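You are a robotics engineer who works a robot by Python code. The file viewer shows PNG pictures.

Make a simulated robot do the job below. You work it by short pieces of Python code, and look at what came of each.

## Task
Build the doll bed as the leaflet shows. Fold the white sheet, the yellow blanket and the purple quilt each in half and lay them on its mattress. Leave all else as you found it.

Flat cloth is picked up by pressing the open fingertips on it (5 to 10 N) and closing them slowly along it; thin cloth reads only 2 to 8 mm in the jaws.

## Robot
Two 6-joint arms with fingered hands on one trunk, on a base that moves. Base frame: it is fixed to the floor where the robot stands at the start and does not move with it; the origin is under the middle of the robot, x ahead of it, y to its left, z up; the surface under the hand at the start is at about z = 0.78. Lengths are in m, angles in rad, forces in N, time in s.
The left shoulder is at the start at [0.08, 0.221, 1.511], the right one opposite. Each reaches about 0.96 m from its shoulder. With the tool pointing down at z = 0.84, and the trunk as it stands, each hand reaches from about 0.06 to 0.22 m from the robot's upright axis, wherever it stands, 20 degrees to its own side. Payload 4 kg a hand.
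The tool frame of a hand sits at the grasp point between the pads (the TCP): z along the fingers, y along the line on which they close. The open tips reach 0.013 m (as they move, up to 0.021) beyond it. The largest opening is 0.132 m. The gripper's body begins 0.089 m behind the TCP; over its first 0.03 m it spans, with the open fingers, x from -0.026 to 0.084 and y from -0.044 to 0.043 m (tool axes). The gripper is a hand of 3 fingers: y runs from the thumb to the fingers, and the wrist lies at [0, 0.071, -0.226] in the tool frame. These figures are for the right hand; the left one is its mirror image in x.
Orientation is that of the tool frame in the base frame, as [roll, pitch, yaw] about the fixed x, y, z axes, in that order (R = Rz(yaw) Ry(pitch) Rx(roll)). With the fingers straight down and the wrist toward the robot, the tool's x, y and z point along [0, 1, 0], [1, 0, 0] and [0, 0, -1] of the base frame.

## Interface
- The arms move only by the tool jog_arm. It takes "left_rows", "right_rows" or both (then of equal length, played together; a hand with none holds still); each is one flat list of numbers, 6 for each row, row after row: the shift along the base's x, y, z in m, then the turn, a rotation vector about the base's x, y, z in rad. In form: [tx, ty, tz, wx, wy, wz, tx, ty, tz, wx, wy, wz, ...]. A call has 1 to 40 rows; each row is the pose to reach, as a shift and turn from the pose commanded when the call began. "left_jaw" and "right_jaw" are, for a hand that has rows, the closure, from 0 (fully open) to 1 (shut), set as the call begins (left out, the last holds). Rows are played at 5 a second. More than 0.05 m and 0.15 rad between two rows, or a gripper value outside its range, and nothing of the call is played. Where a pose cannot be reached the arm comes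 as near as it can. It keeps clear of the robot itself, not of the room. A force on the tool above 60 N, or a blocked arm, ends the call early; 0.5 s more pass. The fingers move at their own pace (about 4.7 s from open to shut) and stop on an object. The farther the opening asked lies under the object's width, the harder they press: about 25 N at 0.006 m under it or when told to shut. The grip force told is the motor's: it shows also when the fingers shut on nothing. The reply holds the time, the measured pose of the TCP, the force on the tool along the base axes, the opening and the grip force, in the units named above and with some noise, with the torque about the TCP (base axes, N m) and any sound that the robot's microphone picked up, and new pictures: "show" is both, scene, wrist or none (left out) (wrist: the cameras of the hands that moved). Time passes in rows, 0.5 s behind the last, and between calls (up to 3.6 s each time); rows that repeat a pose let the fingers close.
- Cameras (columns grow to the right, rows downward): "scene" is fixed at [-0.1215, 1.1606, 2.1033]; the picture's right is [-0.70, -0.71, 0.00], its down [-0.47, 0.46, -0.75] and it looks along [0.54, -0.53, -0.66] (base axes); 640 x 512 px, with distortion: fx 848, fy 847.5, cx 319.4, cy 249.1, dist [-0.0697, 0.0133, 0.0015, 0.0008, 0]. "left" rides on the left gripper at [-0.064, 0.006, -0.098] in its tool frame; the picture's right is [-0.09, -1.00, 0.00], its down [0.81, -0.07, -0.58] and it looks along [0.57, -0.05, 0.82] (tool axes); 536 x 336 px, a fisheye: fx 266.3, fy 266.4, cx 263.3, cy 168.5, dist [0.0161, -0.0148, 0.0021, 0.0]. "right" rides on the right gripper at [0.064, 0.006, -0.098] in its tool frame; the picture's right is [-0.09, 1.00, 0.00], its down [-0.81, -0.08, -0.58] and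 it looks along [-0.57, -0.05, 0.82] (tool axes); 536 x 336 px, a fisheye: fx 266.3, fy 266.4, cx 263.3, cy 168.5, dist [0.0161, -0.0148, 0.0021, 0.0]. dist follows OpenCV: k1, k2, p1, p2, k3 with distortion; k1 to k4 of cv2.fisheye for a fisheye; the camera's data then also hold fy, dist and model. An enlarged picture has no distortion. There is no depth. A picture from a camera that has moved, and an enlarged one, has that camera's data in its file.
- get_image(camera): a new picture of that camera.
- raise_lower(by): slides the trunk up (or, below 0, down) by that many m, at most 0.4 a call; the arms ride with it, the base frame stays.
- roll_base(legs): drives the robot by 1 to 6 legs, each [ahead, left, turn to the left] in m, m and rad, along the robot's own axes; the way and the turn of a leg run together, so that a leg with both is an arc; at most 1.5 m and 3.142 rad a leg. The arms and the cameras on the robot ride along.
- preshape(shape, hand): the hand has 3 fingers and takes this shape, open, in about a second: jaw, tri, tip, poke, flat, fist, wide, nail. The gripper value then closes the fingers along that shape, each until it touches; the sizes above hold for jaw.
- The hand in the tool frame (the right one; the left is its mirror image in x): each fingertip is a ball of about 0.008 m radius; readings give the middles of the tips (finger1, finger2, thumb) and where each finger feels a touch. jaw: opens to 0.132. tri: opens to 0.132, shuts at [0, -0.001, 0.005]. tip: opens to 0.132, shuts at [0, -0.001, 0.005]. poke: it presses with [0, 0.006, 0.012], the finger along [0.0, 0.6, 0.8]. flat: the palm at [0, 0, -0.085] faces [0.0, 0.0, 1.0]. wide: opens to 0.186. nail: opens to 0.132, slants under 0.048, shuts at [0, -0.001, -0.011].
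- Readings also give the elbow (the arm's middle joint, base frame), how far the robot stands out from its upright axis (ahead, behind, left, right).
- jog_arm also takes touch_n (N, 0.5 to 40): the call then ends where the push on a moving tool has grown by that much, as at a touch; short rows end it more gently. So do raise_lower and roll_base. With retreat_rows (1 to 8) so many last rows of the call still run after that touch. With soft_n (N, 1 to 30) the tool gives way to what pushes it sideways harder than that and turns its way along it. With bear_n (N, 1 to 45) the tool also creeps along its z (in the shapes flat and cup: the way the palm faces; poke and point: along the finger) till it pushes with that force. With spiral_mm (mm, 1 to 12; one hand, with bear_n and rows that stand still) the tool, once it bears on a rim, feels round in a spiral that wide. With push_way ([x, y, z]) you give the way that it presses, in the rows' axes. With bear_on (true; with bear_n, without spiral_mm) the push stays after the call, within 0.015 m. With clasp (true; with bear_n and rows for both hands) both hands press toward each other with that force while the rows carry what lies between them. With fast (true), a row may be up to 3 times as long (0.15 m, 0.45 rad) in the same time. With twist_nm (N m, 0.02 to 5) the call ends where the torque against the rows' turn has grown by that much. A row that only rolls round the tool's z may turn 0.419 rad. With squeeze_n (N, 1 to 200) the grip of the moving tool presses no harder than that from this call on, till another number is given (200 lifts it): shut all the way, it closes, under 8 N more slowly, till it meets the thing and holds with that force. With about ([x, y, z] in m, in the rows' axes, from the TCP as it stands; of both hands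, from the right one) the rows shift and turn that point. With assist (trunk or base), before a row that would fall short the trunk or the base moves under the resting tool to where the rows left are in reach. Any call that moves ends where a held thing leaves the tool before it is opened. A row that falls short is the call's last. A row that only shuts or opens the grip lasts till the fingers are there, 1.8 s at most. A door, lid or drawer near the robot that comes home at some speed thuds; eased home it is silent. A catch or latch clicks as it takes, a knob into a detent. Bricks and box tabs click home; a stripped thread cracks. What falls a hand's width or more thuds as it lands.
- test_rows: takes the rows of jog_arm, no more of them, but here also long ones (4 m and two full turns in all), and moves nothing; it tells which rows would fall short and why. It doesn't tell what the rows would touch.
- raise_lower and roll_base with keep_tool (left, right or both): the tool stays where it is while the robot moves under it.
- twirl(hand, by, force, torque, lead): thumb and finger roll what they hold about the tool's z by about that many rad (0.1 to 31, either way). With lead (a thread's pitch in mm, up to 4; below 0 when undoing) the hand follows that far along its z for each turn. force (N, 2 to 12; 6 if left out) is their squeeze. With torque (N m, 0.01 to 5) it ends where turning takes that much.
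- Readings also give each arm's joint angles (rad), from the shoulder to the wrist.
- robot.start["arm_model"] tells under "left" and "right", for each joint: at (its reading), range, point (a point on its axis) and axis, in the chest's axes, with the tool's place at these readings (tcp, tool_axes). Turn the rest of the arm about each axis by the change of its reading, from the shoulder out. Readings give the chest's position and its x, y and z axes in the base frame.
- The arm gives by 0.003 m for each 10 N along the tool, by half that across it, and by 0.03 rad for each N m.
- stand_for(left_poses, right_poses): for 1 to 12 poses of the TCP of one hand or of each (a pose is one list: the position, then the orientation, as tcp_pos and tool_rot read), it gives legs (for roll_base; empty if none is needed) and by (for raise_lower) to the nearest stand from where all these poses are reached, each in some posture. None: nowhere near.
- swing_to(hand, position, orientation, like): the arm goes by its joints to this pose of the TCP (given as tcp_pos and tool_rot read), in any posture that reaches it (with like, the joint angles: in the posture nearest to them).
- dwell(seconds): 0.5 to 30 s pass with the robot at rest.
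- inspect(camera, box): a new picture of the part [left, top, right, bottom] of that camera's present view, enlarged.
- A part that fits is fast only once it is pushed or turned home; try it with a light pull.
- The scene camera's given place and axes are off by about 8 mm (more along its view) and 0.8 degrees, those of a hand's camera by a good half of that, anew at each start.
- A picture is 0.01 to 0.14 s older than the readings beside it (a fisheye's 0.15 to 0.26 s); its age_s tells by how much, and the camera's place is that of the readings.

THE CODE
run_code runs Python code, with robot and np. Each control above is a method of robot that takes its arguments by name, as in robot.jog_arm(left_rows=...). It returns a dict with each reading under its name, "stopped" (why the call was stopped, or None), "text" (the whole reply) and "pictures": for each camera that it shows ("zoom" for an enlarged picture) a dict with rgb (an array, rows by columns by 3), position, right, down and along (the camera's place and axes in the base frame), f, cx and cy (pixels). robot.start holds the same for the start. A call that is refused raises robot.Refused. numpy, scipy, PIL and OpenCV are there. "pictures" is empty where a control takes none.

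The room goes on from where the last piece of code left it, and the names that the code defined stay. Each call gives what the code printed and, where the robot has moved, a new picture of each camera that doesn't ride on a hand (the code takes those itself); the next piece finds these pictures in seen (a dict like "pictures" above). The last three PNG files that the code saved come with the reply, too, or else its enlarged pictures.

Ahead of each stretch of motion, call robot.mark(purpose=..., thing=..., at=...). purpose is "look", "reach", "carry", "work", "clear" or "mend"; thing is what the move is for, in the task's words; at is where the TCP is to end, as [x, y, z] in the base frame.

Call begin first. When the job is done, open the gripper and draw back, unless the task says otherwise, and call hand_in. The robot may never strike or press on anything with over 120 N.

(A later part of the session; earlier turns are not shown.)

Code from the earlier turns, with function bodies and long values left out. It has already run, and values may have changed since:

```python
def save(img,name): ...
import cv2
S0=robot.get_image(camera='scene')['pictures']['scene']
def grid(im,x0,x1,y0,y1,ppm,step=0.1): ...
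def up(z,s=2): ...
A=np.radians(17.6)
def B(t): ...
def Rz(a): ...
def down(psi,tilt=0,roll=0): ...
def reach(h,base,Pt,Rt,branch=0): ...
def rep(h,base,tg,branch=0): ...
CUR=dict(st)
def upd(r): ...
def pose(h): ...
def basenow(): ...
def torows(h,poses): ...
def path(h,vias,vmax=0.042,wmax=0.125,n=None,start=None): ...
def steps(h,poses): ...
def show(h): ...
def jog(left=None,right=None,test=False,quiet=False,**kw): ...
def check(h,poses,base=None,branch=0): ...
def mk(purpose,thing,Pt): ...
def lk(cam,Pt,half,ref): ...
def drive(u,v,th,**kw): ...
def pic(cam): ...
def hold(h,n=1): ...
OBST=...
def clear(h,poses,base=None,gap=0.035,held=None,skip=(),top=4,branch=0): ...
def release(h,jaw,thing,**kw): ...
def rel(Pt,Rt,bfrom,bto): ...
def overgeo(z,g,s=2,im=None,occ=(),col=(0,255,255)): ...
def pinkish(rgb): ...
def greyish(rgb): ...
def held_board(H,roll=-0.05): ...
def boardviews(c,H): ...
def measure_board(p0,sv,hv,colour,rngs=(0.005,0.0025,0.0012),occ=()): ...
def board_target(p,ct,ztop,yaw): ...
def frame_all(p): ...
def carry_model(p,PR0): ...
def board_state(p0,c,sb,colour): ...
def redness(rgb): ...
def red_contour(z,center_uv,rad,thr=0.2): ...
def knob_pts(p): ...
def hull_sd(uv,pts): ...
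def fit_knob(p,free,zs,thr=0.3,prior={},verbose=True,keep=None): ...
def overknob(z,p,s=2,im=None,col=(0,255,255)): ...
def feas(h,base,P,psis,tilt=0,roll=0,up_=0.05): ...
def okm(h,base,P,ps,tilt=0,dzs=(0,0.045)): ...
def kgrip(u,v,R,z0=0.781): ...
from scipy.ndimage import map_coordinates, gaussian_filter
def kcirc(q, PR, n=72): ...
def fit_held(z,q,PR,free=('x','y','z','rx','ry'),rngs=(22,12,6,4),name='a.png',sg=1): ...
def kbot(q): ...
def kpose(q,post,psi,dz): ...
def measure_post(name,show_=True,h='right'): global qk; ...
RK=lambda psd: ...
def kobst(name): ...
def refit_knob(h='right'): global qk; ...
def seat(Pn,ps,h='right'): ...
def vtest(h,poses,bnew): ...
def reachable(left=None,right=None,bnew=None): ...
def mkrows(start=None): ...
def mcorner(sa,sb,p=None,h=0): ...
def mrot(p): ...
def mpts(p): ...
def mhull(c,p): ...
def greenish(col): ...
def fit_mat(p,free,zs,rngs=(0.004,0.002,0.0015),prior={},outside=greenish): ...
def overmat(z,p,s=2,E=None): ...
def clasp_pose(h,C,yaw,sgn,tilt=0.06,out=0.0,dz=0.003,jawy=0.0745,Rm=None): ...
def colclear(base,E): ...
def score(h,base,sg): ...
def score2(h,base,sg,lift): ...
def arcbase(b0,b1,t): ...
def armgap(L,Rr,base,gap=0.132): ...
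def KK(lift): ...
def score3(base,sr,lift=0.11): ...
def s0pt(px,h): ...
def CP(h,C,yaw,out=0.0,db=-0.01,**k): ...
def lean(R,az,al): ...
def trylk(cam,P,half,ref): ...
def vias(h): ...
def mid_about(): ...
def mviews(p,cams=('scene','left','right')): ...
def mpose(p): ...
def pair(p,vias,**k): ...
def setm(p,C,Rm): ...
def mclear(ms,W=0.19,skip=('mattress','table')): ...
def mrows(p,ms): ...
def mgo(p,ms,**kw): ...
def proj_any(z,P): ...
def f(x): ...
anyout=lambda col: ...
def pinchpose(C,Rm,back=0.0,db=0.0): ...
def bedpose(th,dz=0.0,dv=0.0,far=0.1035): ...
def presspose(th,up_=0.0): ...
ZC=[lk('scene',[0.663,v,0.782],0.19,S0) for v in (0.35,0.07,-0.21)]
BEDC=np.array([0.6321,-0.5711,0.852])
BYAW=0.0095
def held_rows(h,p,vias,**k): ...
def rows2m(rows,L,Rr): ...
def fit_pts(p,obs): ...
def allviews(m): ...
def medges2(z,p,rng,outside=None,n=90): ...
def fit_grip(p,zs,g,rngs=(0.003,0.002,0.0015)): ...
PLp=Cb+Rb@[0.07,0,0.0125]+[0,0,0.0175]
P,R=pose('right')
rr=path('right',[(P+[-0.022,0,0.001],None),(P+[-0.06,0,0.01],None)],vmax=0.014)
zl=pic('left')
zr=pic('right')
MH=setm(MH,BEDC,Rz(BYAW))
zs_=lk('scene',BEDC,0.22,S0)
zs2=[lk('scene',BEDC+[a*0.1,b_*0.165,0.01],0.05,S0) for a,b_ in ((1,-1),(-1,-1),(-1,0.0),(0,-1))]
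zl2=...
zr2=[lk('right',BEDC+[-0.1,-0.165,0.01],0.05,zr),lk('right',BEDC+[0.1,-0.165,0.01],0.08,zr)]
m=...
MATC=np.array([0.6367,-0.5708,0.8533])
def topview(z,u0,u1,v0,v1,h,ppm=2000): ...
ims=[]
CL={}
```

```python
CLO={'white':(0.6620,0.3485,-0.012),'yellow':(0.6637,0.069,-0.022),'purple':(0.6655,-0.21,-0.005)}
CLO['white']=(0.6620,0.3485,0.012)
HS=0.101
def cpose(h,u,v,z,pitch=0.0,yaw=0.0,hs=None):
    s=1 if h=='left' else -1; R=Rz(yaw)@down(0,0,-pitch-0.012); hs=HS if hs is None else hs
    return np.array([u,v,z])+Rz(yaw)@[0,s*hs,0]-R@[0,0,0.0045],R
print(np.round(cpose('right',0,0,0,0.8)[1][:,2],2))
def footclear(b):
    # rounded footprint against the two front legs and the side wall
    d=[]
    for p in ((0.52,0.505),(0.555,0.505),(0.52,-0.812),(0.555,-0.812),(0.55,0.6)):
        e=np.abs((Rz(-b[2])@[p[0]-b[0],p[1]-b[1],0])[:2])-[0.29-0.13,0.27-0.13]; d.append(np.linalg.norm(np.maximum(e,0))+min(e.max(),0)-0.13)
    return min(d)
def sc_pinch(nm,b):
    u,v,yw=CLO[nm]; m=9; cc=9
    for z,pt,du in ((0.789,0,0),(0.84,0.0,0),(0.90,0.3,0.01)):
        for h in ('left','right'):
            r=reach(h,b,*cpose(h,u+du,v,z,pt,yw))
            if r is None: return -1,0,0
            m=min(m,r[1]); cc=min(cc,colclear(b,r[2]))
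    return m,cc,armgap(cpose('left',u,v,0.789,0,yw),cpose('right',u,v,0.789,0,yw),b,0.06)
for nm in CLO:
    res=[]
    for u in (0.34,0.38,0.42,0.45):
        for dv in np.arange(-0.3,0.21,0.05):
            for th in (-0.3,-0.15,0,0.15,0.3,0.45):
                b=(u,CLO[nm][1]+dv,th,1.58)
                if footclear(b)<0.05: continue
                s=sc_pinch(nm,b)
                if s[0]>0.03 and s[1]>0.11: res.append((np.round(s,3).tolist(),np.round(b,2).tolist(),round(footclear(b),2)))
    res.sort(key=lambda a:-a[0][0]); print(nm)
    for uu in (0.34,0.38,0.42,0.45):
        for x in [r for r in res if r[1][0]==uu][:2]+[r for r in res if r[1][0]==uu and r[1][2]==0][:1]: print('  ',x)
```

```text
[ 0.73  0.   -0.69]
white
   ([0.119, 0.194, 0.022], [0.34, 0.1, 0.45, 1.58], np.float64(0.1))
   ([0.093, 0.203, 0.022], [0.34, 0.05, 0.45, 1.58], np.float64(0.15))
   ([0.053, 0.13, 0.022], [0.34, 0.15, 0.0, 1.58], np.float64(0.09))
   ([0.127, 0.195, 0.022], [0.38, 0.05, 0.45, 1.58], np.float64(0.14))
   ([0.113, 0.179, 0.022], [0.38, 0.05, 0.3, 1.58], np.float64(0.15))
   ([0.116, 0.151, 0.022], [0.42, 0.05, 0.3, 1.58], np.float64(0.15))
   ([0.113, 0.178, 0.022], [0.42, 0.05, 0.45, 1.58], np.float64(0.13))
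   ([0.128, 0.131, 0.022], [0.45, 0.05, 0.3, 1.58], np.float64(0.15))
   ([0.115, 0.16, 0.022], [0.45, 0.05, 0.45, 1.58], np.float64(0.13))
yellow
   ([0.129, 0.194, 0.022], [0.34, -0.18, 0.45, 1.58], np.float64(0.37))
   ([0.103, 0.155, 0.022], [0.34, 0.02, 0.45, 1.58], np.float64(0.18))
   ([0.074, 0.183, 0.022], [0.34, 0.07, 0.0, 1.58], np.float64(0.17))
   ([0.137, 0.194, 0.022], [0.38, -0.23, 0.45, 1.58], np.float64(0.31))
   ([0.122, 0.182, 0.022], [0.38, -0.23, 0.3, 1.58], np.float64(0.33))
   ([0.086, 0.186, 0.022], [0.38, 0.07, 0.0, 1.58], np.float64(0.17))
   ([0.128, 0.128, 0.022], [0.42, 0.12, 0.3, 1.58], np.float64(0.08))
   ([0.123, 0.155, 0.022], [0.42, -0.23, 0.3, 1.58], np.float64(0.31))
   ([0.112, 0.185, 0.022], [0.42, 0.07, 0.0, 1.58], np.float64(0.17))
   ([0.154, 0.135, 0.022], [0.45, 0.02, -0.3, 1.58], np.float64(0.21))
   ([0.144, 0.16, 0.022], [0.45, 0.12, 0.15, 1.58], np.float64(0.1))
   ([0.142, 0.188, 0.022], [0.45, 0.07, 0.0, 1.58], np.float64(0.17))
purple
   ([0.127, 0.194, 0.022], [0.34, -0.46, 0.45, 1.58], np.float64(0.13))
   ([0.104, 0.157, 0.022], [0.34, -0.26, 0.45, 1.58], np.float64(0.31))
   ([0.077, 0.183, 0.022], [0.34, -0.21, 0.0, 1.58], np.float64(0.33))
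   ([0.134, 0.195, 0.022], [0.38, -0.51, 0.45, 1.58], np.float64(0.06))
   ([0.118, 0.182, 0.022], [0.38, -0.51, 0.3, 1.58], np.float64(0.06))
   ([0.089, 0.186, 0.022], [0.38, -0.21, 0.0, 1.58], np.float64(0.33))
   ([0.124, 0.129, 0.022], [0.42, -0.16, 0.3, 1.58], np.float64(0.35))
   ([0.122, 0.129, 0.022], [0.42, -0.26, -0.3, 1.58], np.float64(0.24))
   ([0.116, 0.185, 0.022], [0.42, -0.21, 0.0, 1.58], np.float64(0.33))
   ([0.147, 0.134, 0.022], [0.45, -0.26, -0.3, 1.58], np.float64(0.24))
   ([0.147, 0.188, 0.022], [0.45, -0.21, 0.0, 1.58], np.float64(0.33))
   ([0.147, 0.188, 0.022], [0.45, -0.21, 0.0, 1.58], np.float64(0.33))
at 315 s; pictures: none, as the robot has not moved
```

```python
BV=-0.571
LAY=[(0.68,1.11,1.0),(0.79,1.0,0.8),(0.67,0.96,0.75),(0.61,0.897,0.75),(0.53,0.93,0.75)]
def sc_lay(b):
    m=9;cc=9;ev=9
    for u,z,pt in LAY:
        for h in ('left','right'):
            r=reach(h,b,*cpose(h,u,BV,z,pt))
            if r is None: return -1,0,0
            m=min(m,r[1]); cc=min(cc,colclear(b,r[2])); ev=min(ev,r[2][1]-0.068+0.875)
    return m,cc,ev
res=[]
for u in (0.16,0.2,0.24,0.28,0.32):
    for v in (-0.36,-0.40,-0.44,-0.48):
        for th in (-0.3,-0.15,0,0.15,0.3):
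            b=(u,v,th,1.58); s=sc_lay(b)
            if footclear(b)>0.06 and s[1]>0.115 and s[2]>0.05: res.append((np.round(s,3).tolist(),b))
res.sort(key=lambda a:-a[0][0])
for th in (-0.3,-0.15,0,0.15,0.3):
    for x in [r for r in res if r[1][2]==th][:3]: print(x)
b=(0.22,-0.42,0,1.58)
for h in ('left','right'): clear(h,[cpose(h,u,BV,z,pt) for u,z,pt in LAY],b,gap=0.03,top=5)
for bb in ((0.36,0.15,0.0),(0.36,0.13,0.15),(0.38,0.1,0.3)):
    print(bb,footclear(bb)); 
    for h in ('left','right'): rep(h,(*bb,1.58),{h:cpose(h,0.662,0.3485,0.789),'z.83':cpose(h,0.662,0.3485,0.83)})
```

```text
([0.325, 0.18, 0.078], (0.16, -0.48, -0.3, 1.58))
([0.323, 0.179, 0.068], (0.2, -0.48, -0.3, 1.58))
([0.298, 0.174, 0.131], (0.16, -0.44, -0.3, 1.58))
([0.318, 0.179, 0.076], (0.16, -0.48, -0.15, 1.58))
([0.31, 0.173, 0.064], (0.2, -0.48, -0.15, 1.58))
([0.301, 0.158, 0.136], (0.16, -0.44, -0.15, 1.58))
([0.323, 0.162, 0.083], (0.16, -0.48, 0, 1.58))
([0.314, 0.132, 0.144], (0.16, -0.44, 0, 1.58))
([0.309, 0.157, 0.07], (0.2, -0.48, 0, 1.58))
([0.326, 0.132, 0.103], (0.16, -0.48, 0.15, 1.58))
([0.245, 0.131, 0.093], (0.2, -0.48, 0.15, 1.58))
([0.175, 0.13, 0.071], (0.24, -0.48, 0.15, 1.58))
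  clear: [('mattress', 'finger', 0.006, 3), ('postNL', 'palm', 0.024, 3), ('head', 'palm', 0.035, 3), ('railN', 'finger', 0.036, 3), ('postNL', 'finger', 0.045, 4)]
  clear: [('mattress', 'finger', 0.006, 3), ('railN', 'finger', 0.036, 3), ('postNR', 'palm', 0.047, 3), ('postNR', 'finger', 0.048, 4), ('foot', 'finger', 0.053, 3)]
(0.36, 0.15, 0.0) 0.08499999999999996
left     m=0.22 q=[ 0.26 -0.08  1.2  -0.17 -1.79 -0.24] elbow=[0.45 0.37 1.2 ] wrist=[0.73 0.45 1.02]
z.83     m=0.09 q=[ 0.26 -0.14  1.39 -0.18 -1.92 -0.27] elbow=[0.43 0.37 1.2 ] wrist=[0.73 0.45 1.06]
right    m=0.25 q=[-0.83  0.36  0.61  0.49 -1.49  0.66] elbow=[0.55 0.05 1.24] wrist=[0.73 0.25 1.02]
z.83     m=0.34 q=[-0.83  0.24  0.93  0.49 -1.67  0.76] elbow=[0.53 0.02 1.23] wrist=[0.73 0.25 1.06]
(0.36, 0.13, 0.15) 0.08387194782012794
left     m=0.23 q=[ 0.12  0.02  1.09 -0.17 -1.78 -0.24] elbow=[0.45 0.37 1.21] wrist=[0.73 0.45 1.02]
z.83     m=0.09 q=[ 0.12 -0.04  1.29 -0.18 -1.92 -0.27] elbow=[0.43 0.37 1.2 ] wrist=[0.73 0.45 1.06]
right    m=0.37 q=[-0.75  0.28  0.73  0.52 -1.5   0.73] elbow=[0.56 0.03 1.23] wrist=[0.73 0.25 1.02]
z.83     m=0.35 q=[-0.75  0.19  1.01  0.52 -1.66  0.82] elbow=[0.54 0.01 1.22] wrist=[0.73 0.25 1.06]
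(0.38, 0.1, 0.3) 0.09577807851548392
left     m=0.25 q=[ 0.03  0.08  1.01 -0.21 -1.75 -0.29] elbow=[0.46 0.36 1.21] wrist=[0.73 0.45 1.02]
z.83     m=0.11 q=[ 0.03  0.02  1.23 -0.22 -1.9  -0.33] elbow=[0.43 0.35 1.21] wrist=[0.73 0.45 1.06]
right    m=0.49 q=[-0.71  0.21  0.85  0.57 -1.48  0.83] elbow=[0.58 0.01 1.22] wrist=[0.73 0.25 1.02]
z.83     m=0.39 q=[-0.71  0.12  1.1   0.57 -1.62  0.93] elbow=[ 0.57 -0.01  1.21] wrist=[0.73 0.25 1.06]
at 315 s; pictures: none, as the robot has not moved
```

```python
bW=(0.36,0.14,0.1); bB=(0.19,-0.46,-0.1); b0=basenow()
u,v,yw=CLO['white']
RDY={h:rel(*cpose(h,u+0.01,v,1.04,0.85,yw),b0,bW) for h in ('left','right')}; print({h:np.round(RDY[h][0],3) for h in RDY})
N=20
P,R=pose('left'); rl=path('left',[(P+[0,0.002,0.06],None),(np.array([0.69,-0.47,1.04]),lean(down(np.radians(65)),np.radians(-35),0.4)),RDY['left']],n=N)
P,R=pose('right'); rr=path('right',[(P+[-0.005,0.005,0.05],None),(np.array([0.50,-0.52,1.04]),None),RDY['right']],n=N)
steps('left',rl); steps('right',rr)
ok=check('left',rl) and check('right',rr); ok=reachable(rl,rr) and ok
clear('left',rl[2:],gap=0.06); clear('right',rr,gap=0.06); print('gap',np.round([armgap(a,c,basenow(),0.06) for a,c in zip(rl,rr)],3))
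for t in np.linspace(0,1,6):
    bb=(*arcbase(b0,bW,t),b0[3]); print(np.round(bb,2),'foot %.2f'%footclear(bb),end='')
    for h in RDY: clear(h,[rel(*RDY[h],bb,b0)],bb,gap=0.06,top=1)
```

```text
{'left': array([ 0.615, -0.227,  1.043]), 'right': array([ 0.54 , -0.415,  1.043])}
left rows 20 min margin 0.26 min elbow z 1.20
right rows 20 min margin 0.26 min elbow z 1.20
left hand would fall short: row 18, 19, 20 (row 18: the arm would meet the robot's body; short by 0.011 m and 0.07 rad; no clear posture reaches the last pose from here; it does with the base 0.071 m ahead and 0.071 to the left; it does with the tool turned by [0.14, 0.175, 0.14] rad about the base axes; with assist the robot looks for a place from which the rows are in reach)
left fingertips at the last pose, as now bent (base frame): [[0.669, -0.044, 1.053], [0.671, -0.02, 1.053], [0.645, -0.03, 1.025]]
right fingertips at the last pose, as now bent (base frame): [[0.662, -0.221, 1.058], [0.
  clear: [('head', 'finger', 0.046, 10), ('postFL', 'finger', 0.055, 5), ('postNL', 'finger', 0.083, 11), ('mattress', 'finger', 0.087, 0)]
  clear: [('sidewall', 'elbow', 0.016, 7), ('postNL', 'finger', 0.026, 19), ('railN', 'finger', 0.028, 0), ('sidewall', 'upper', 0.029, 7)]
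gap [0.156 0.165 0.166 0.159 0.151 0.138 0.122 0.108 0.097 0.089 0.084 0.085 0.092 0.095 0.082 0.071 0.046 0.027 0.022 0.022]
[ 0.21 -0.4  -0.29  1.58] foot 0.18  clear: [('postNL', 'cam', 0.159, 0)]
  clear: [('postNL', 'finger', 0.026, 0)]
[ 0.26 -0.29 -0.21  1.58] foot 0.24  clear: [('postNL', 'cam', 0.258, 0)]
  clear: [('postNL', 'finger', 0.1, 0)]
[ 0.3  -0.19 -0.14  1.58] foot 0.34  clear: [('table', 'palm', 0.301, 0)]
  clear: [('postNL', 'elbow', 0.215, 0)]
[ 0.33 -0.08 -0.06  1.58] foot 0.33  clear: [('table', 'palm', 0.301, 0)]
  clear: [('postNL', 'elbow', 0.195, 0)]
[0.35 0.03 0.02 1.58] foot 0.20  clear: [('bench', 'finger', 0.297, 0)]
  clear: [('postNL', 'elbow', 0.23, 0)]
[0.36 0.14 0.1  1.58] foot 0.08  clear: [('bench', 'finger', 0.178, 0)]
  clear: [('table', 'palm', 0.301, 0)]
at 315 s; pictures: scene
```

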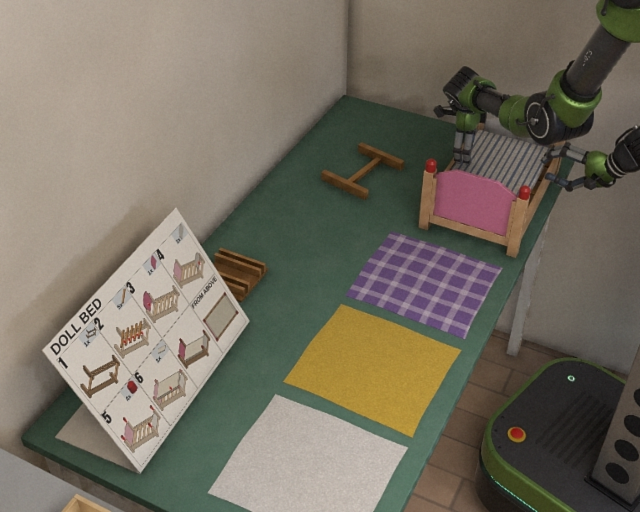

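```python
b=basenow()
for h,rows in (('left',rl),('right',rr)):
    print(h,[ (round(colclear(b,reach(h,b,*x)[2]),3),round(reach(h,b,*x)[0][0],2)) for x in rows[::3]+rows[-1:]])
def mkready(hs,du,z,pt,bto,cl):
    u,v,yw=CLO[cl]; return {h:rel(*cpose(h,u+du,v,z,pt,yw,hs),basenow(),bto) for h in ('left','right')}
for hs,du in ((0.101,0.06),(0.106,0.06),(0.112,0.06),(0.12,0.06),(0.12,0.01)):
    RDY=mkready(hs,du,1.04,0.85,bW,'white')
    P,R=pose('left'); rl=path('left',[(P+[0,0.002,0.06],None),(np.array([0.70,-0.47,1.04]),lean(down(np.radians(65)),np.radians(-35),0.4)),RDY['left']],n=N)
    P,R=pose('right'); rr=path('right',[(P+[0.02,0.0,0.04],None),(np.array([0.58,-0.54,1.03]),None),RDY['right']],n=N)
    t=robot.test_rows(left_rows=torows('left',rl),right_rows=torows('right',rr))['text']; print(hs,du,t[:130].replace('\n',' '),[round(colclear(b,reach(h,b,*RDY[h])[2]),3) for h in RDY])
```

```text
left [(np.float64(0.275), np.float64(-0.38)), (np.float64(0.237), np.float64(-0.35)), (np.float64(0.19), np.float64(-0.19)), (np.float64(0.169), np.float64(-0.11)), (np.float64(0.148), np.float64(-0.03)), (np.float64(0.121), np.float64(0.13)), (np.float64(0.06), np.float64(0.43)), (np.float64(0.052), np.float64(0.47))]
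right [(np.float64(0.289), np.float64(-0.96)), (np.float64(0.314), np.float64(-1.03)), (np.float64(0.333), np.float64(-1.19)), (np.float64(0.32), np.float64(-1.31)), (np.float64(0.281), np.float64(-1.31)), (np.float64(0.236), np.float64(-1.27)), (np.float64(0.201), np.float64(-1.22)), (np.float64(0.198), np.float64(-1.22))]
0.101 0.06 left hand would fall short: row 20 (row 20: the arm would meet the robot's body; short by 0.004 m and 0.035 rad; no clear posture  [np.float64(0.092), np.float64(0.191)]
0.106 0.06 left hand would fall short: row 20 (row 20: the arm would meet the robot's body; short by 0.008 m and 0.052 rad; no clear posture  [np.float64(0.089), np.float64(0.192)]
0.112 0.06 left hand would fall short: row 19, 20 (row 19: the arm would meet the robot's body; short by 0.007 m and 0.052 rad; no clear post [np.float64(0.086), np.float64(0.194)]
0.12 0.06 left hand would fall short: row 19, 20 (row 19: the arm would meet the robot's body; short by 0.012 m and 0.07 rad; no clear postu [np.float64(0.083), np.float64(0.197)]
0.12 0.01 left hand would fall short: row 18, 19, 20 (row 18: the arm would meet the robot's body; short by 0.024 m and 0.14 rad; no clear p [np.float64(0.041), np.float64(0.208)]
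at 315 s; pictures: scene
```

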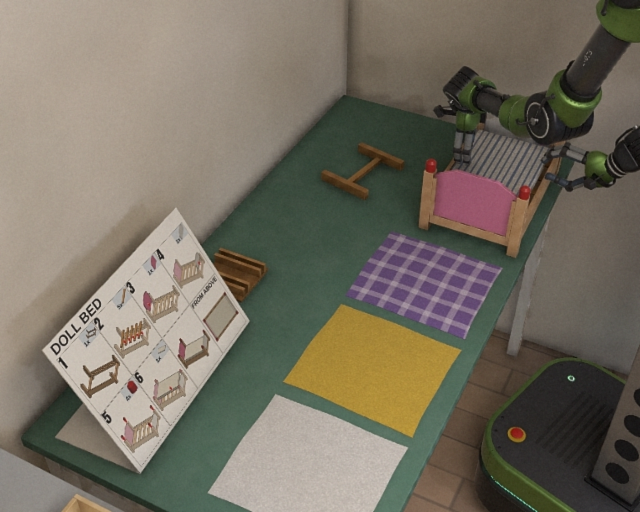

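```python
def both(vias,n=None,starts=None,**k):
    """vias: list of dict hand->pose"""
    st_={h:(starts[h] if starts else pose(h)) for h in ('left','right')}
    if n is None: n=max(len(path(h,[v[h] for v in vias],start=st_[h],**k)) for h in st_)
    return [path(h,[v[h] for v in vias],start=st_[h],n=n,**k) for h in ('left','right')]
def CPS(u,v,z,pt=0.0,yw=0.0,hs=None): return {h:cpose(h,u,v,z,pt,yw,hs) for h in ('left','right')}
def RELS(d,bfrom,bto): return {h:rel(*d[h],bfrom,bto) for h in d}
def audit(rl,rr,b=None,gap=0.06,skip=(),top=2):
    b=b or basenow(); o=[]
    for h,rows in (('left',rl),('right',rr)):
        rs=[reach(h,b,*x) for x in rows]
        if any(r is None for r in rs): print(h,'OUT'); return False
        o.append((min(r[1] for r in rs),min(colclear(b,r[2]) for r in rs))); print('  %s n=%d m=%.2f col=%.3f'%(h,len(rows),*o[-1]),end=''); clear(h,rows,b,gap=gap,top=top,skip=skip); steps(h,rows) if b==basenow() else None
    return min(x[0] for x in o)>0.03 and min(x[1] for x in o)>0.1
def desc_vias(cl): 
    u,v,yw=CLO[cl]; return [CPS(u+0.025,v,0.90,0.33,yw),CPS(u,v,0.825,0.02,yw),CPS(u,v,0.797,0,yw)]
def lift_vias(cl,b):
    u,v,yw=CLO[cl]; return [CPS(u,v,0.84,0.08,yw),CPS(u+0.025,v,0.93,0.45,yw),RELS(CPS(0.70,BV,1.11,1.0,0.0),b,bB)]
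for bW in ((0.36,0.11,0.35),(0.35,0.12,0.28)):
    u,v,yw=CLO['white']; b=(*bW,b0[3]); print(bW,'foot %.3f'%footclear(bW))
    top_=CPS(u+0.10,v-0.02,1.04,0.8,yw+0.1,0.108)
    audit(*both(desc_vias('white'),starts=top_),b); audit(*both(lift_vias('white',bW),starts=CPS(u,v,0.789,0,yw)),b)
    RDY=RELS(top_,b0,bW); print({h:np.round(RDY[h][0],3) for h in RDY})
    P,R=pose('left'); rl=path('left',[(P+[0,0.002,0.06],None),(np.array([0.71,-0.50,1.04]),lean(down(np.radians(60)),np.radians(-35),0.4)),RDY['left']],n=N)
    P,R=pose('right'); rr=path('right',[(P+[0.03,0.0,0.04],None),(np.array([0.58,-0.57,1.02]),None),RDY['right']],n=N)
    audit(rl,rr,top=3); print(reachable(rl,rr),'gap',min(armgap(a,c,basenow(),0.06) for a,c in zip(rl,rr)))
```

```text
(0.36, 0.11, 0.35) foot 0.086
  left n=10 m=0.13 col=0.162  clear: [('table', 'cam', 0.103, 9), ('bench', 'palm', 0.11, 9)]
  right n=10 m=0.26 col=0.192  clear: [('table', 'cam', 0.103, 9), ('table', 'palm', 0.165, 6)]
  left n=14 m=0.13 col=0.163  clear: [('table', 'cam', 0.104, 0), ('bench', 'palm', 0.11, 0)]
  right n=14 m=0.26 col=0.174  clear: [('table', 'cam', 0.105, 0), ('table', 'palm', 0.169, 2)]
{'left': array([ 0.718, -0.366,  1.043]), 'right': array([ 0.608, -0.553,  1.043])}
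  left n=20 m=0.21 col=0.162  clear: [('mattress', 'finger', 0.019, 0), ('railF', 'finger', 0.036, 0), ('head', 'finger', 0.036, 16)]
  right n=20 m=0.26 col=0.194  clear: [('railN', 'finger', 0.026, 0), ('mattress', 'finger', 0.03, 0), ('sidewall', 'elbow', 0.07, 0)]
True gap 0.03351527594207872
(0.35, 0.12, 0.28) foot 0.083
  left n=10 m=0.13 col=0.156  clear: [('table', 'cam', 0.103, 9), ('bench', 'palm', 0.11, 9)]
  right n=10 m=0.26 col=0.192  clear: [('table', 'cam', 0.103, 9), ('table', 'palm', 0.165, 6)]
  left n=14 m=0.12 col=0.158  clear: [('table', 'cam', 0.104, 0), ('bench', 'palm', 0.11, 0)]
  right n=14 m=0.25 col=0.174  clear: [('table', 'cam', 0.105, 0), ('table', 'palm', 0.17, 2)]
{'left': array([ 0.717, -0.345,  1.043]), 'right': array([ 0.621, -0.539,  1.043])}
  left n=20 m=0.21 col=0.156  clear: [('mattress', 'finger', 0.019, 0), ('railF', 'finger', 0.036, 0), ('head', 'finger', 0.038, 15)]
  right n=20 m=0.26 col=0.192  clear: [('railN', 'finger', 0.026, 0), ('mattress', 'finger', 0.03, 0), ('sidewall', 'elbow', 0.07, 0)]
True gap 0.03209402560462671
at 315 s; pictures: scene
```

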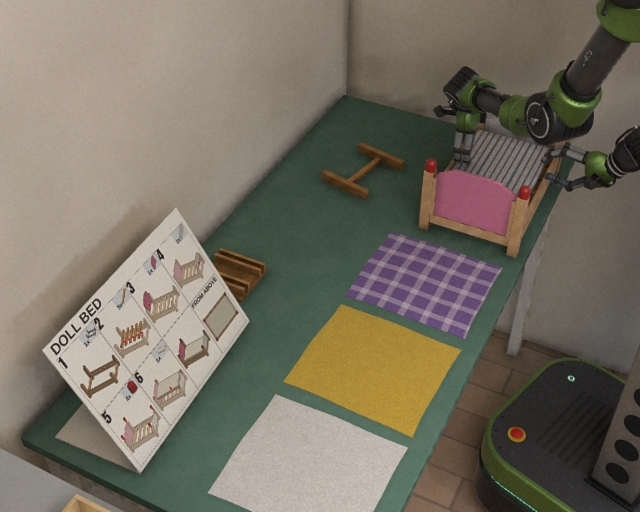

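```python
bW=(0.34,0.11,0.28); u,v,yw=CLO['white']
top_=CPS(u+0.10,v-0.02,1.055,0.82,yw+0.1,0.108); RDY=RELS(top_,b0,bW)
P,R=pose('left'); rl=path('left',[(P+[0,0.002,0.06],None),(np.array([0.71,-0.50,1.05]),lean(down(np.radians(60)),np.radians(-35),0.42)),RDY['left']],n=N)
P,R=pose('right'); rr=path('right',[(P+[0.03,0.0,0.04],None),(np.array([0.58,-0.57,1.03]),None),RDY['right']],n=N)
assert audit(rl,rr,top=3) and reachable(rl,rr)
for t in np.linspace(0,0.6,7):
    bb=(*arcbase(b0,bW,t),b0[3]); clear('right',[rel(*RDY['right'],bb,b0)],bb,gap=0.06,top=1)
mk('clear','mattress',RDY['right'][0])
jog(left=rl,right=rr,left_jaw=0.545,right_jaw=0.545)
mk('reach','white sheet',cpose('right',u,v,0.789,0,yw)[0])
drive(*bW); show('left'); show('right')
zl=pic('left'); zr=pic('right'); save(np.vstack([up(zl,1.8),up(zr,1.8)]),'a.png')
```

```text
left n=20 m=0.19 col=0.159  clear: [('mattress', 'finger', 0.019, 0), ('railF', 'finger', 0.036, 0), ('postFL', 'finger', 0.051, 16)]
  right n=20 m=0.24 col=0.192  clear: [('railN', 'finger', 0.026, 0), ('mattress', 'finger', 0.03, 0), ('sidewall', 'elbow', 0.07, 0)]
  clear: [('postNL', 'finger', 0.116, 0)]
  clear: [('head', 'finger', 0.075, 0)]
  clear: [('head', 'finger', 0.049, 0)]
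  clear: [('postFL', 'finger', 0.077, 0)]
  clear: [('postFL', 'finger', 0.139, 0)]
  clear: [('postNL', 'elbow', 0.188, 0)]
  clear: [('postNL', 'elbow', 0.185, 0)]
left joints allow a turn about the tool's z of: [2.793, -3.142] | right joints allow a turn about the tool's z of: [1.745, -0.524]
left t=320.5 P [ 0.7305 -0.3419  1.0577] psi -0.4559 roll/tilt [-0.8276 -0.0014] F [ 0.2 -0.2 -0.6] M [-0.   -0.04  0.01] gap 0.0595 grip 0.0
right t=320.5 P [ 0.6351 -0.5355  1.0581] psi -0.4536 roll/tilt [-0.8286 -0.0056] F [-0.6 -1.2  1.5] M [0.2  0.05 0.13] gap 0.0588 grip 0.1
stopped None base [0.3418 0.1131 0.2747 1.5801] odo [0.2944, 0.2143, 0.585]
left t=324.6 P [0.7502 0.4348 1.0579] psi 0.1100 roll/tilt [-0.8276 -0.    ] F [ 0.2 -0.1 -0.5] M [-0.02 -0.05  0.03] gap 0.0595 grip 0.1
right t=324.6 P [0.7737 0.2204 1.0584] psi 0.1144 roll/tilt [-0.8286 -0.0056] F [ 0.  -0.9  0.9] M [0.09 0.06 0.11] gap 0.0588 grip 0.0
at 325 s; pictures: scene, a.png
```

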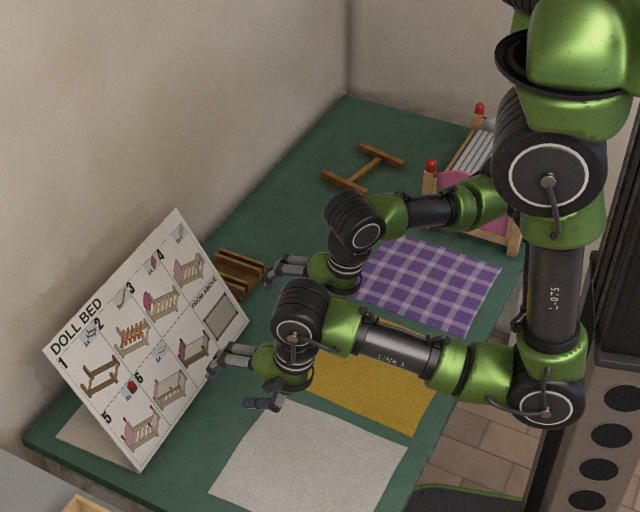

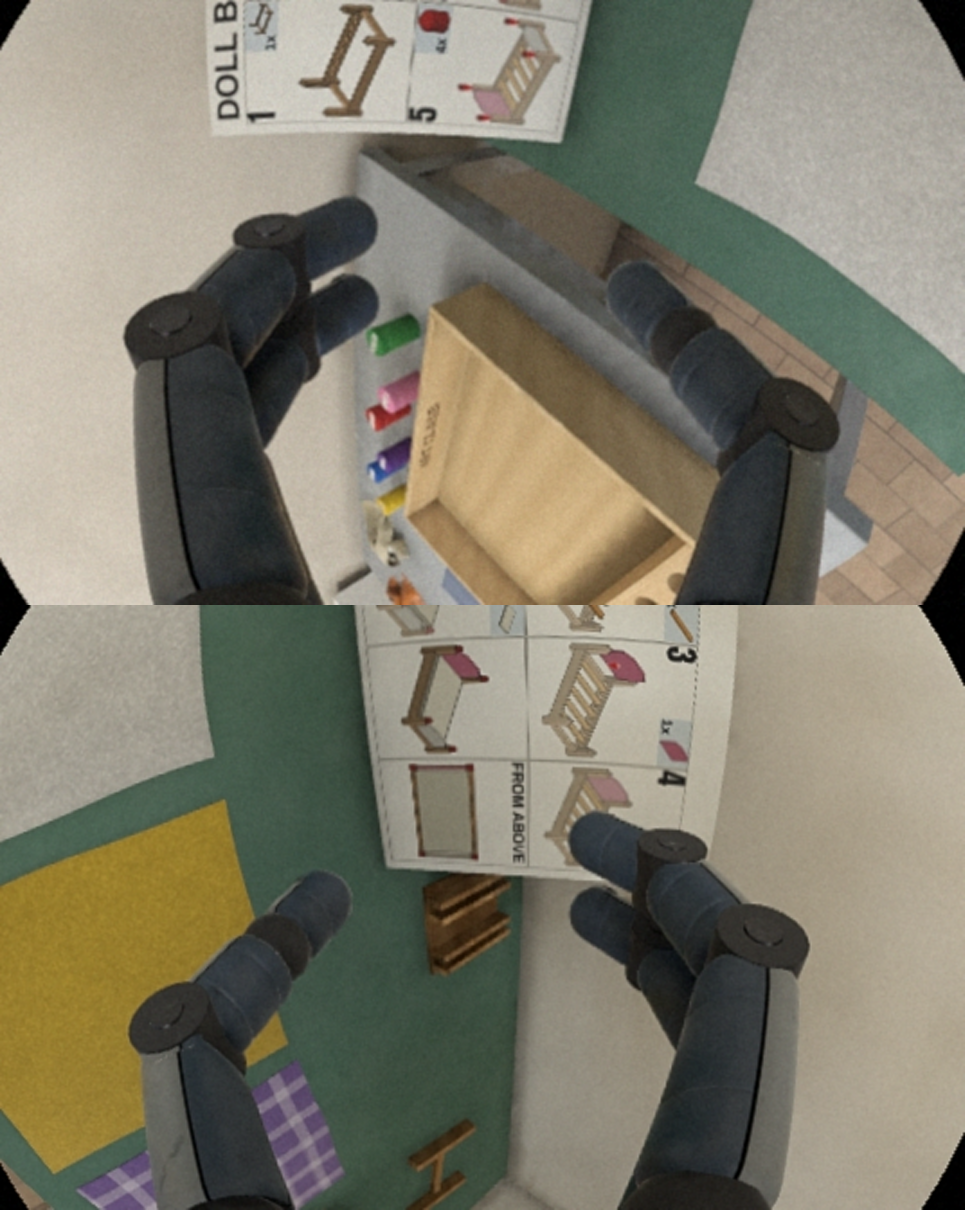

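```python
rl,rr=both(desc_vias('white'),vmax=0.036)
ok=audit(rl,rr) and reachable(rl,rr)
assert ok
jog(left=rl,right=rr)
zl=pic('left'); zr=pic('right'); save(np.vstack([up(zl,1.8),up(zr,1.8)]),'a.png')
save(np.hstack([grid(topview(zl,0.50,0.83,0.36,0.52,0.783),0.50,0.83,0.36,0.52,2000,0.02),grid(topview(zr,0.50,0.83,0.18,0.34,0.783),0.50,0.83,0.18,0.34,2000,0.02)]),'b.png')
```

```text
left n=11 m=0.13 col=0.160  clear: [('table', 'cam', 0.103, 10), ('bench', 'palm', 0.11, 10)]
  right n=11 m=0.23 col=0.192  clear: [('table', 'cam', 0.103, 10), ('table', 'palm', 0.163, 7)]
left joints allow a turn about the tool's z of: [2.618, -3.316] | right joints allow a turn about the tool's z of: [1.92, -4.014]
left t=328.0 P [0.6604 0.4499 0.8015] psi 0.0120 roll/tilt [-0.0086 -0.002 ] F [-0.2  0.9  0.5] M [-0.14 -0.06  0.03] gap 0.0595 grip 0.0
right t=328.0 P [0.6637 0.2485 0.801 ] psi 0.0140 roll/tilt [-0.0156  0.002 ] F [-0.4  0.8  0.1] M [-0.12 -0.08  0.01] gap 0.0588 grip 0.0
at 328 s; pictures: scene, a.png, b.png
```

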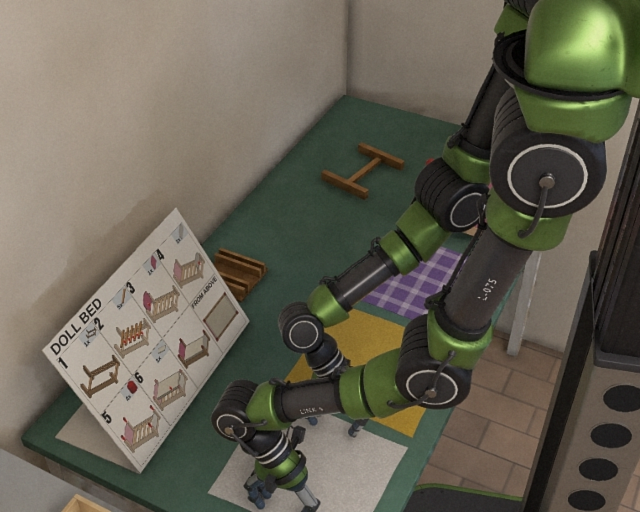

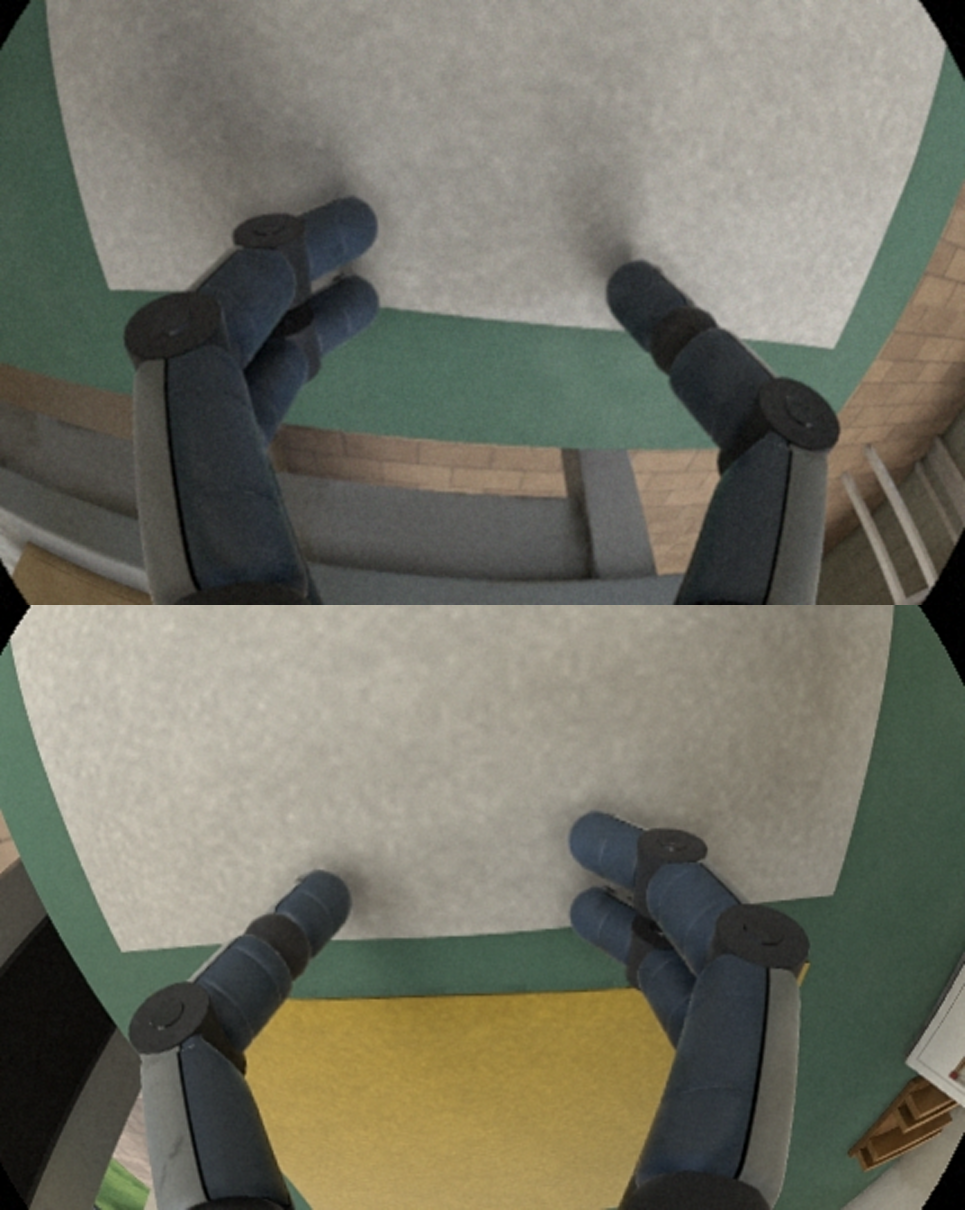

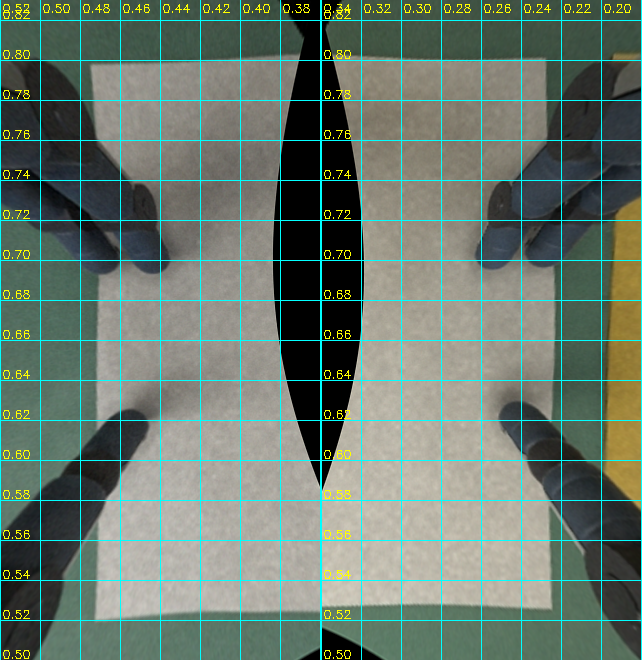

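```python
mk('work','white sheet',cpose('right',u,v,0.789,0,yw)[0])
def downrows(h,ds): P,R=pose(h); return [(P-[0,0,d],R) for d in ds]
ds=[0.003,0.006,0.008,0.009,0.009,0.009]
jog(left=downrows('left',ds),right=downrows('right',ds),bear_n=7)
print(CUR['left_fingertips'],CUR['right_fingertips'])
```

```text
left_mean force: [-1.54, 0.04, 9.93] | left_touch: [-, -, [0.001, -0.0421, 0.0154]] | right_mean force: [-0.41, 0.25, 8.24] | right_touch: [-, -, [-0.0016, -0.0432, 0.014]] | left joints allow a turn about the tool's z of: [2.618, -3.142] | right joints allow a turn about the tool's z of: [1.92, -4.014]
left t=329.9 P [0.6599 0.4499 0.795 ] psi 0.0100 roll/tilt [-0.0086  0.    ] F [-1.7  0.9  7.6] M [-0.02  0.01 -0.01] gap 0.0592 grip 0.0
right t=329.9 P [0.6641 0.2491 0.7945] psi 0.0160 roll/tilt [-0.0156  0.003 ] F [-0.   0.9  5.5] M [-0.05 -0.1   0.03] gap 0.0602 grip 0.1
[[-0.0122, 0.0393, 0.0062], [0.0119, 0.0382, 0.005], [0.0, -0.0379, 0.0049]] [[0.0123, 0.0392, 0.0049], [-0.0118, 0.0381, 0.0051], [-0.0001, -0.0391, 0.0045]]
at 330 s; pictures: scene
```

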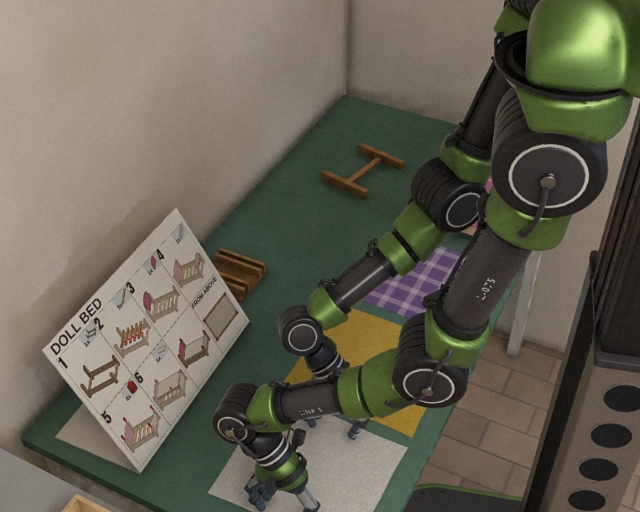

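```python
jog(left=hold('left',13),right=hold('right',13),left_jaw=1.0,right_jaw=1.0,bear_n=7,squeeze_n=200)
print(CUR['left_fingertips'],CUR['right_fingertips'])
zl=pic('left'); zr=pic('right'); save(np.vstack([up(zl,1.8),up(zr,1.8)]),'a.png')
zs_=lk('scene',[u,v,0.80],0.19,S0); save(up(zs_,2),'b.png')
```

```text
left_mean force: [-1.12, -0.02, 7.13] | right_mean force: [-2.87, 0.45, 7.26] | left joints allow a turn about the tool's z of: [2.618, -3.142] | right joints allow a turn about the tool's z of: [1.92, -4.014]
left t=337.2 P [0.6601 0.4498 0.7946] psi 0.0101 roll/tilt [-0.0106 -0.003 ] F [-1.   0.6  7.3] M [-0.3  -0.09  0.03] gap 0.0024 grip 24.6
right t=337.2 P [0.6632 0.249  0.7944] psi 0.0139 roll/tilt [-0.0156  0.005 ] F [-2.4  1.4  7.6] M [-0.12 -0.11  0.05] gap 0.0035 grip 25.2
[[-0.0117, 0.0098, 0.0052], [0.0121, 0.0153, 0.0015], [0.0003, 0.0006, 0.0016]] [[0.0116, 0.0094, 0.0052], [-0.0125, 0.0169, 0.0018], [-0.0004, 0.0013, 0.0018]]
at 337 s; pictures: scene, a.png, b.png
```

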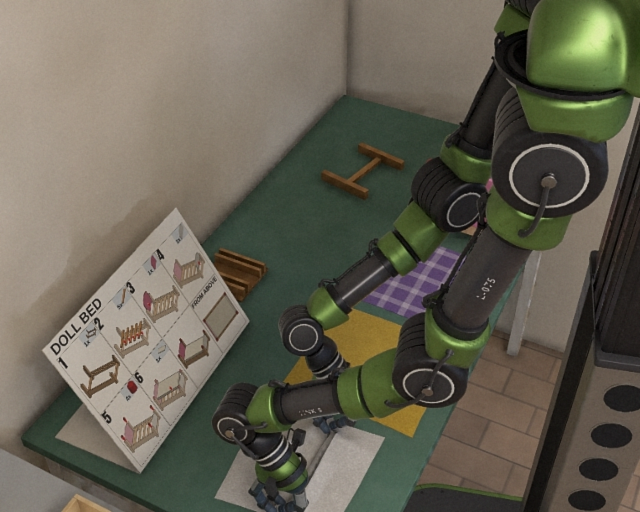

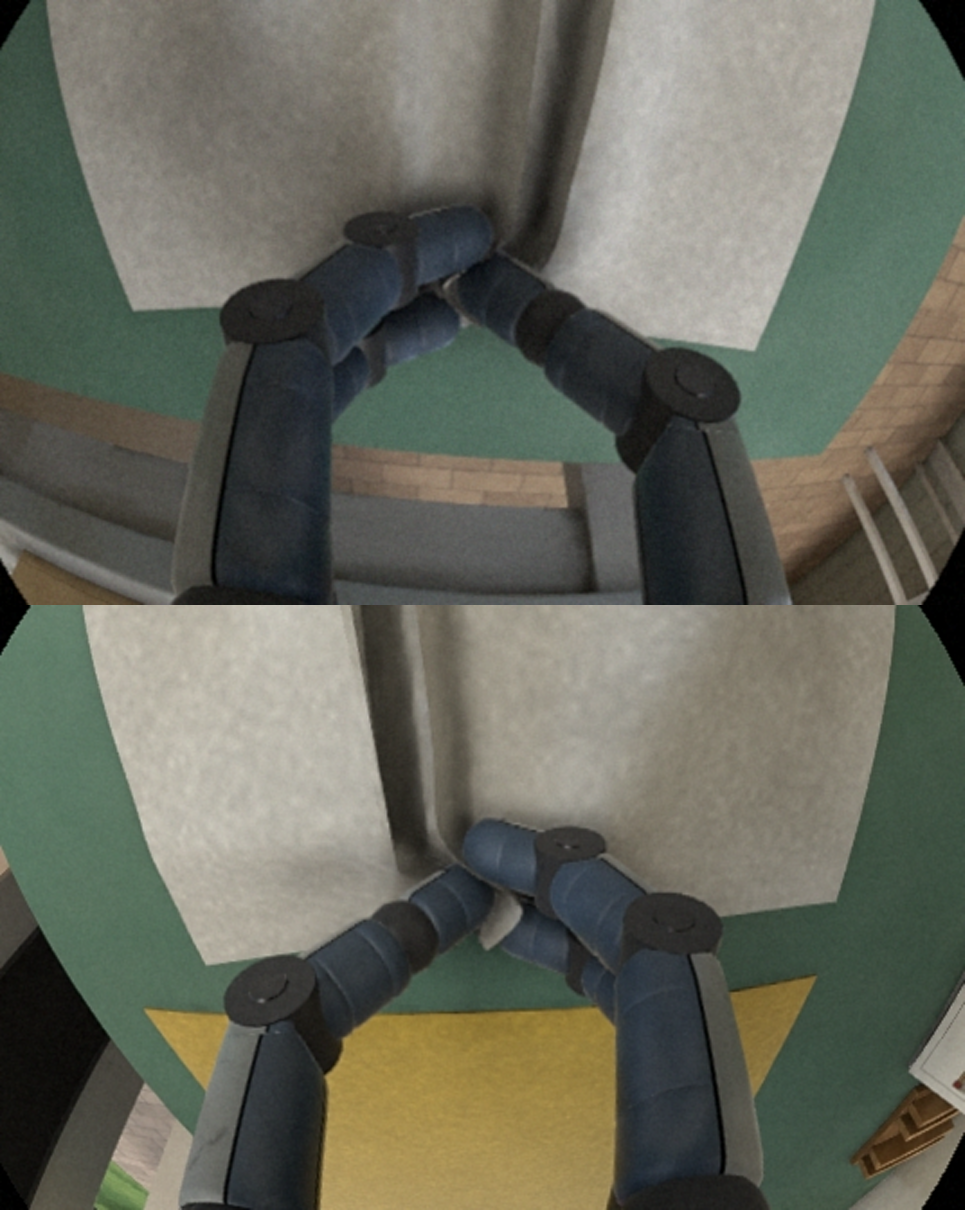

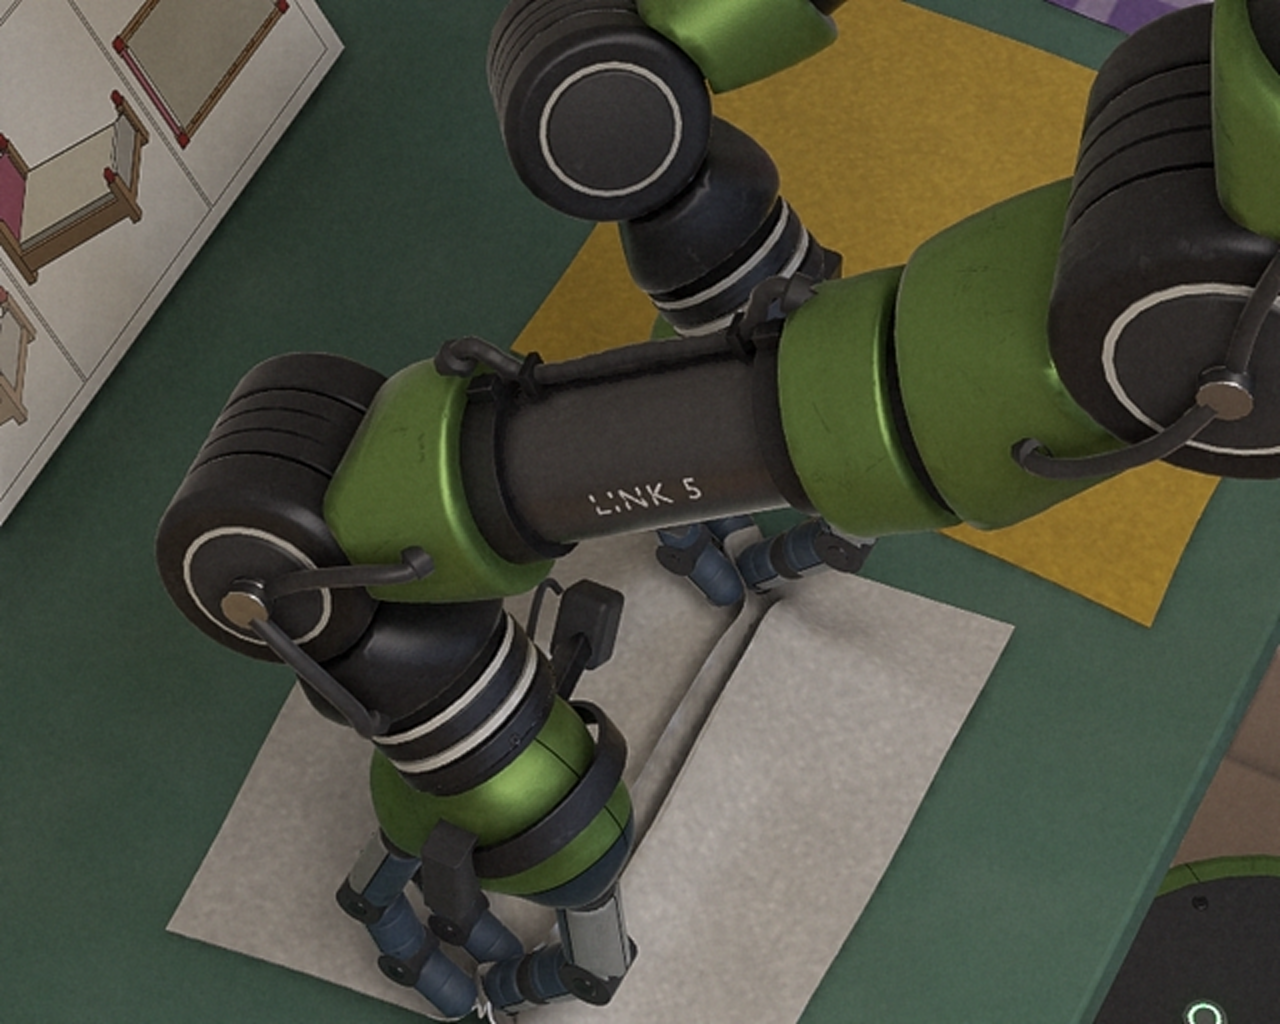

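```python
save(np.hstack([grid(topview(zl,0.53,0.81,0.36,0.50,0.783,3000),0.53,0.81,0.36,0.50,3000,0.02),grid(topview(zr,0.53,0.81,0.20,0.34,0.783,3000),0.53,0.81,0.20,0.34,3000,0.02),grid(topview(zs_,0.53,0.81,0.20,0.50,0.783,3000),0.53,0.81,0.20,0.50,3000,0.02)]),'a.png')
a=lk('left',pose('left')[0]+[0,-0.01,-0.005],0.04,zl); c=lk('right',pose('right')[0]+[0,0.01,-0.005],0.04,zr); save(np.hstack([up(a,1.7),up(c,1.7)]),'b.png')
a=lk('scene',pose('left')[0]+[0,0.0,0.0],0.05,S0); c=lk('scene',pose('right')[0]+[0,0.02,-0.005],0.06,S0); save(np.hstack([up(a,1.4),up(c,1.4)]),'c.png')
```

```text
at 337 s; pictures: a.png, b.png, c.png
```

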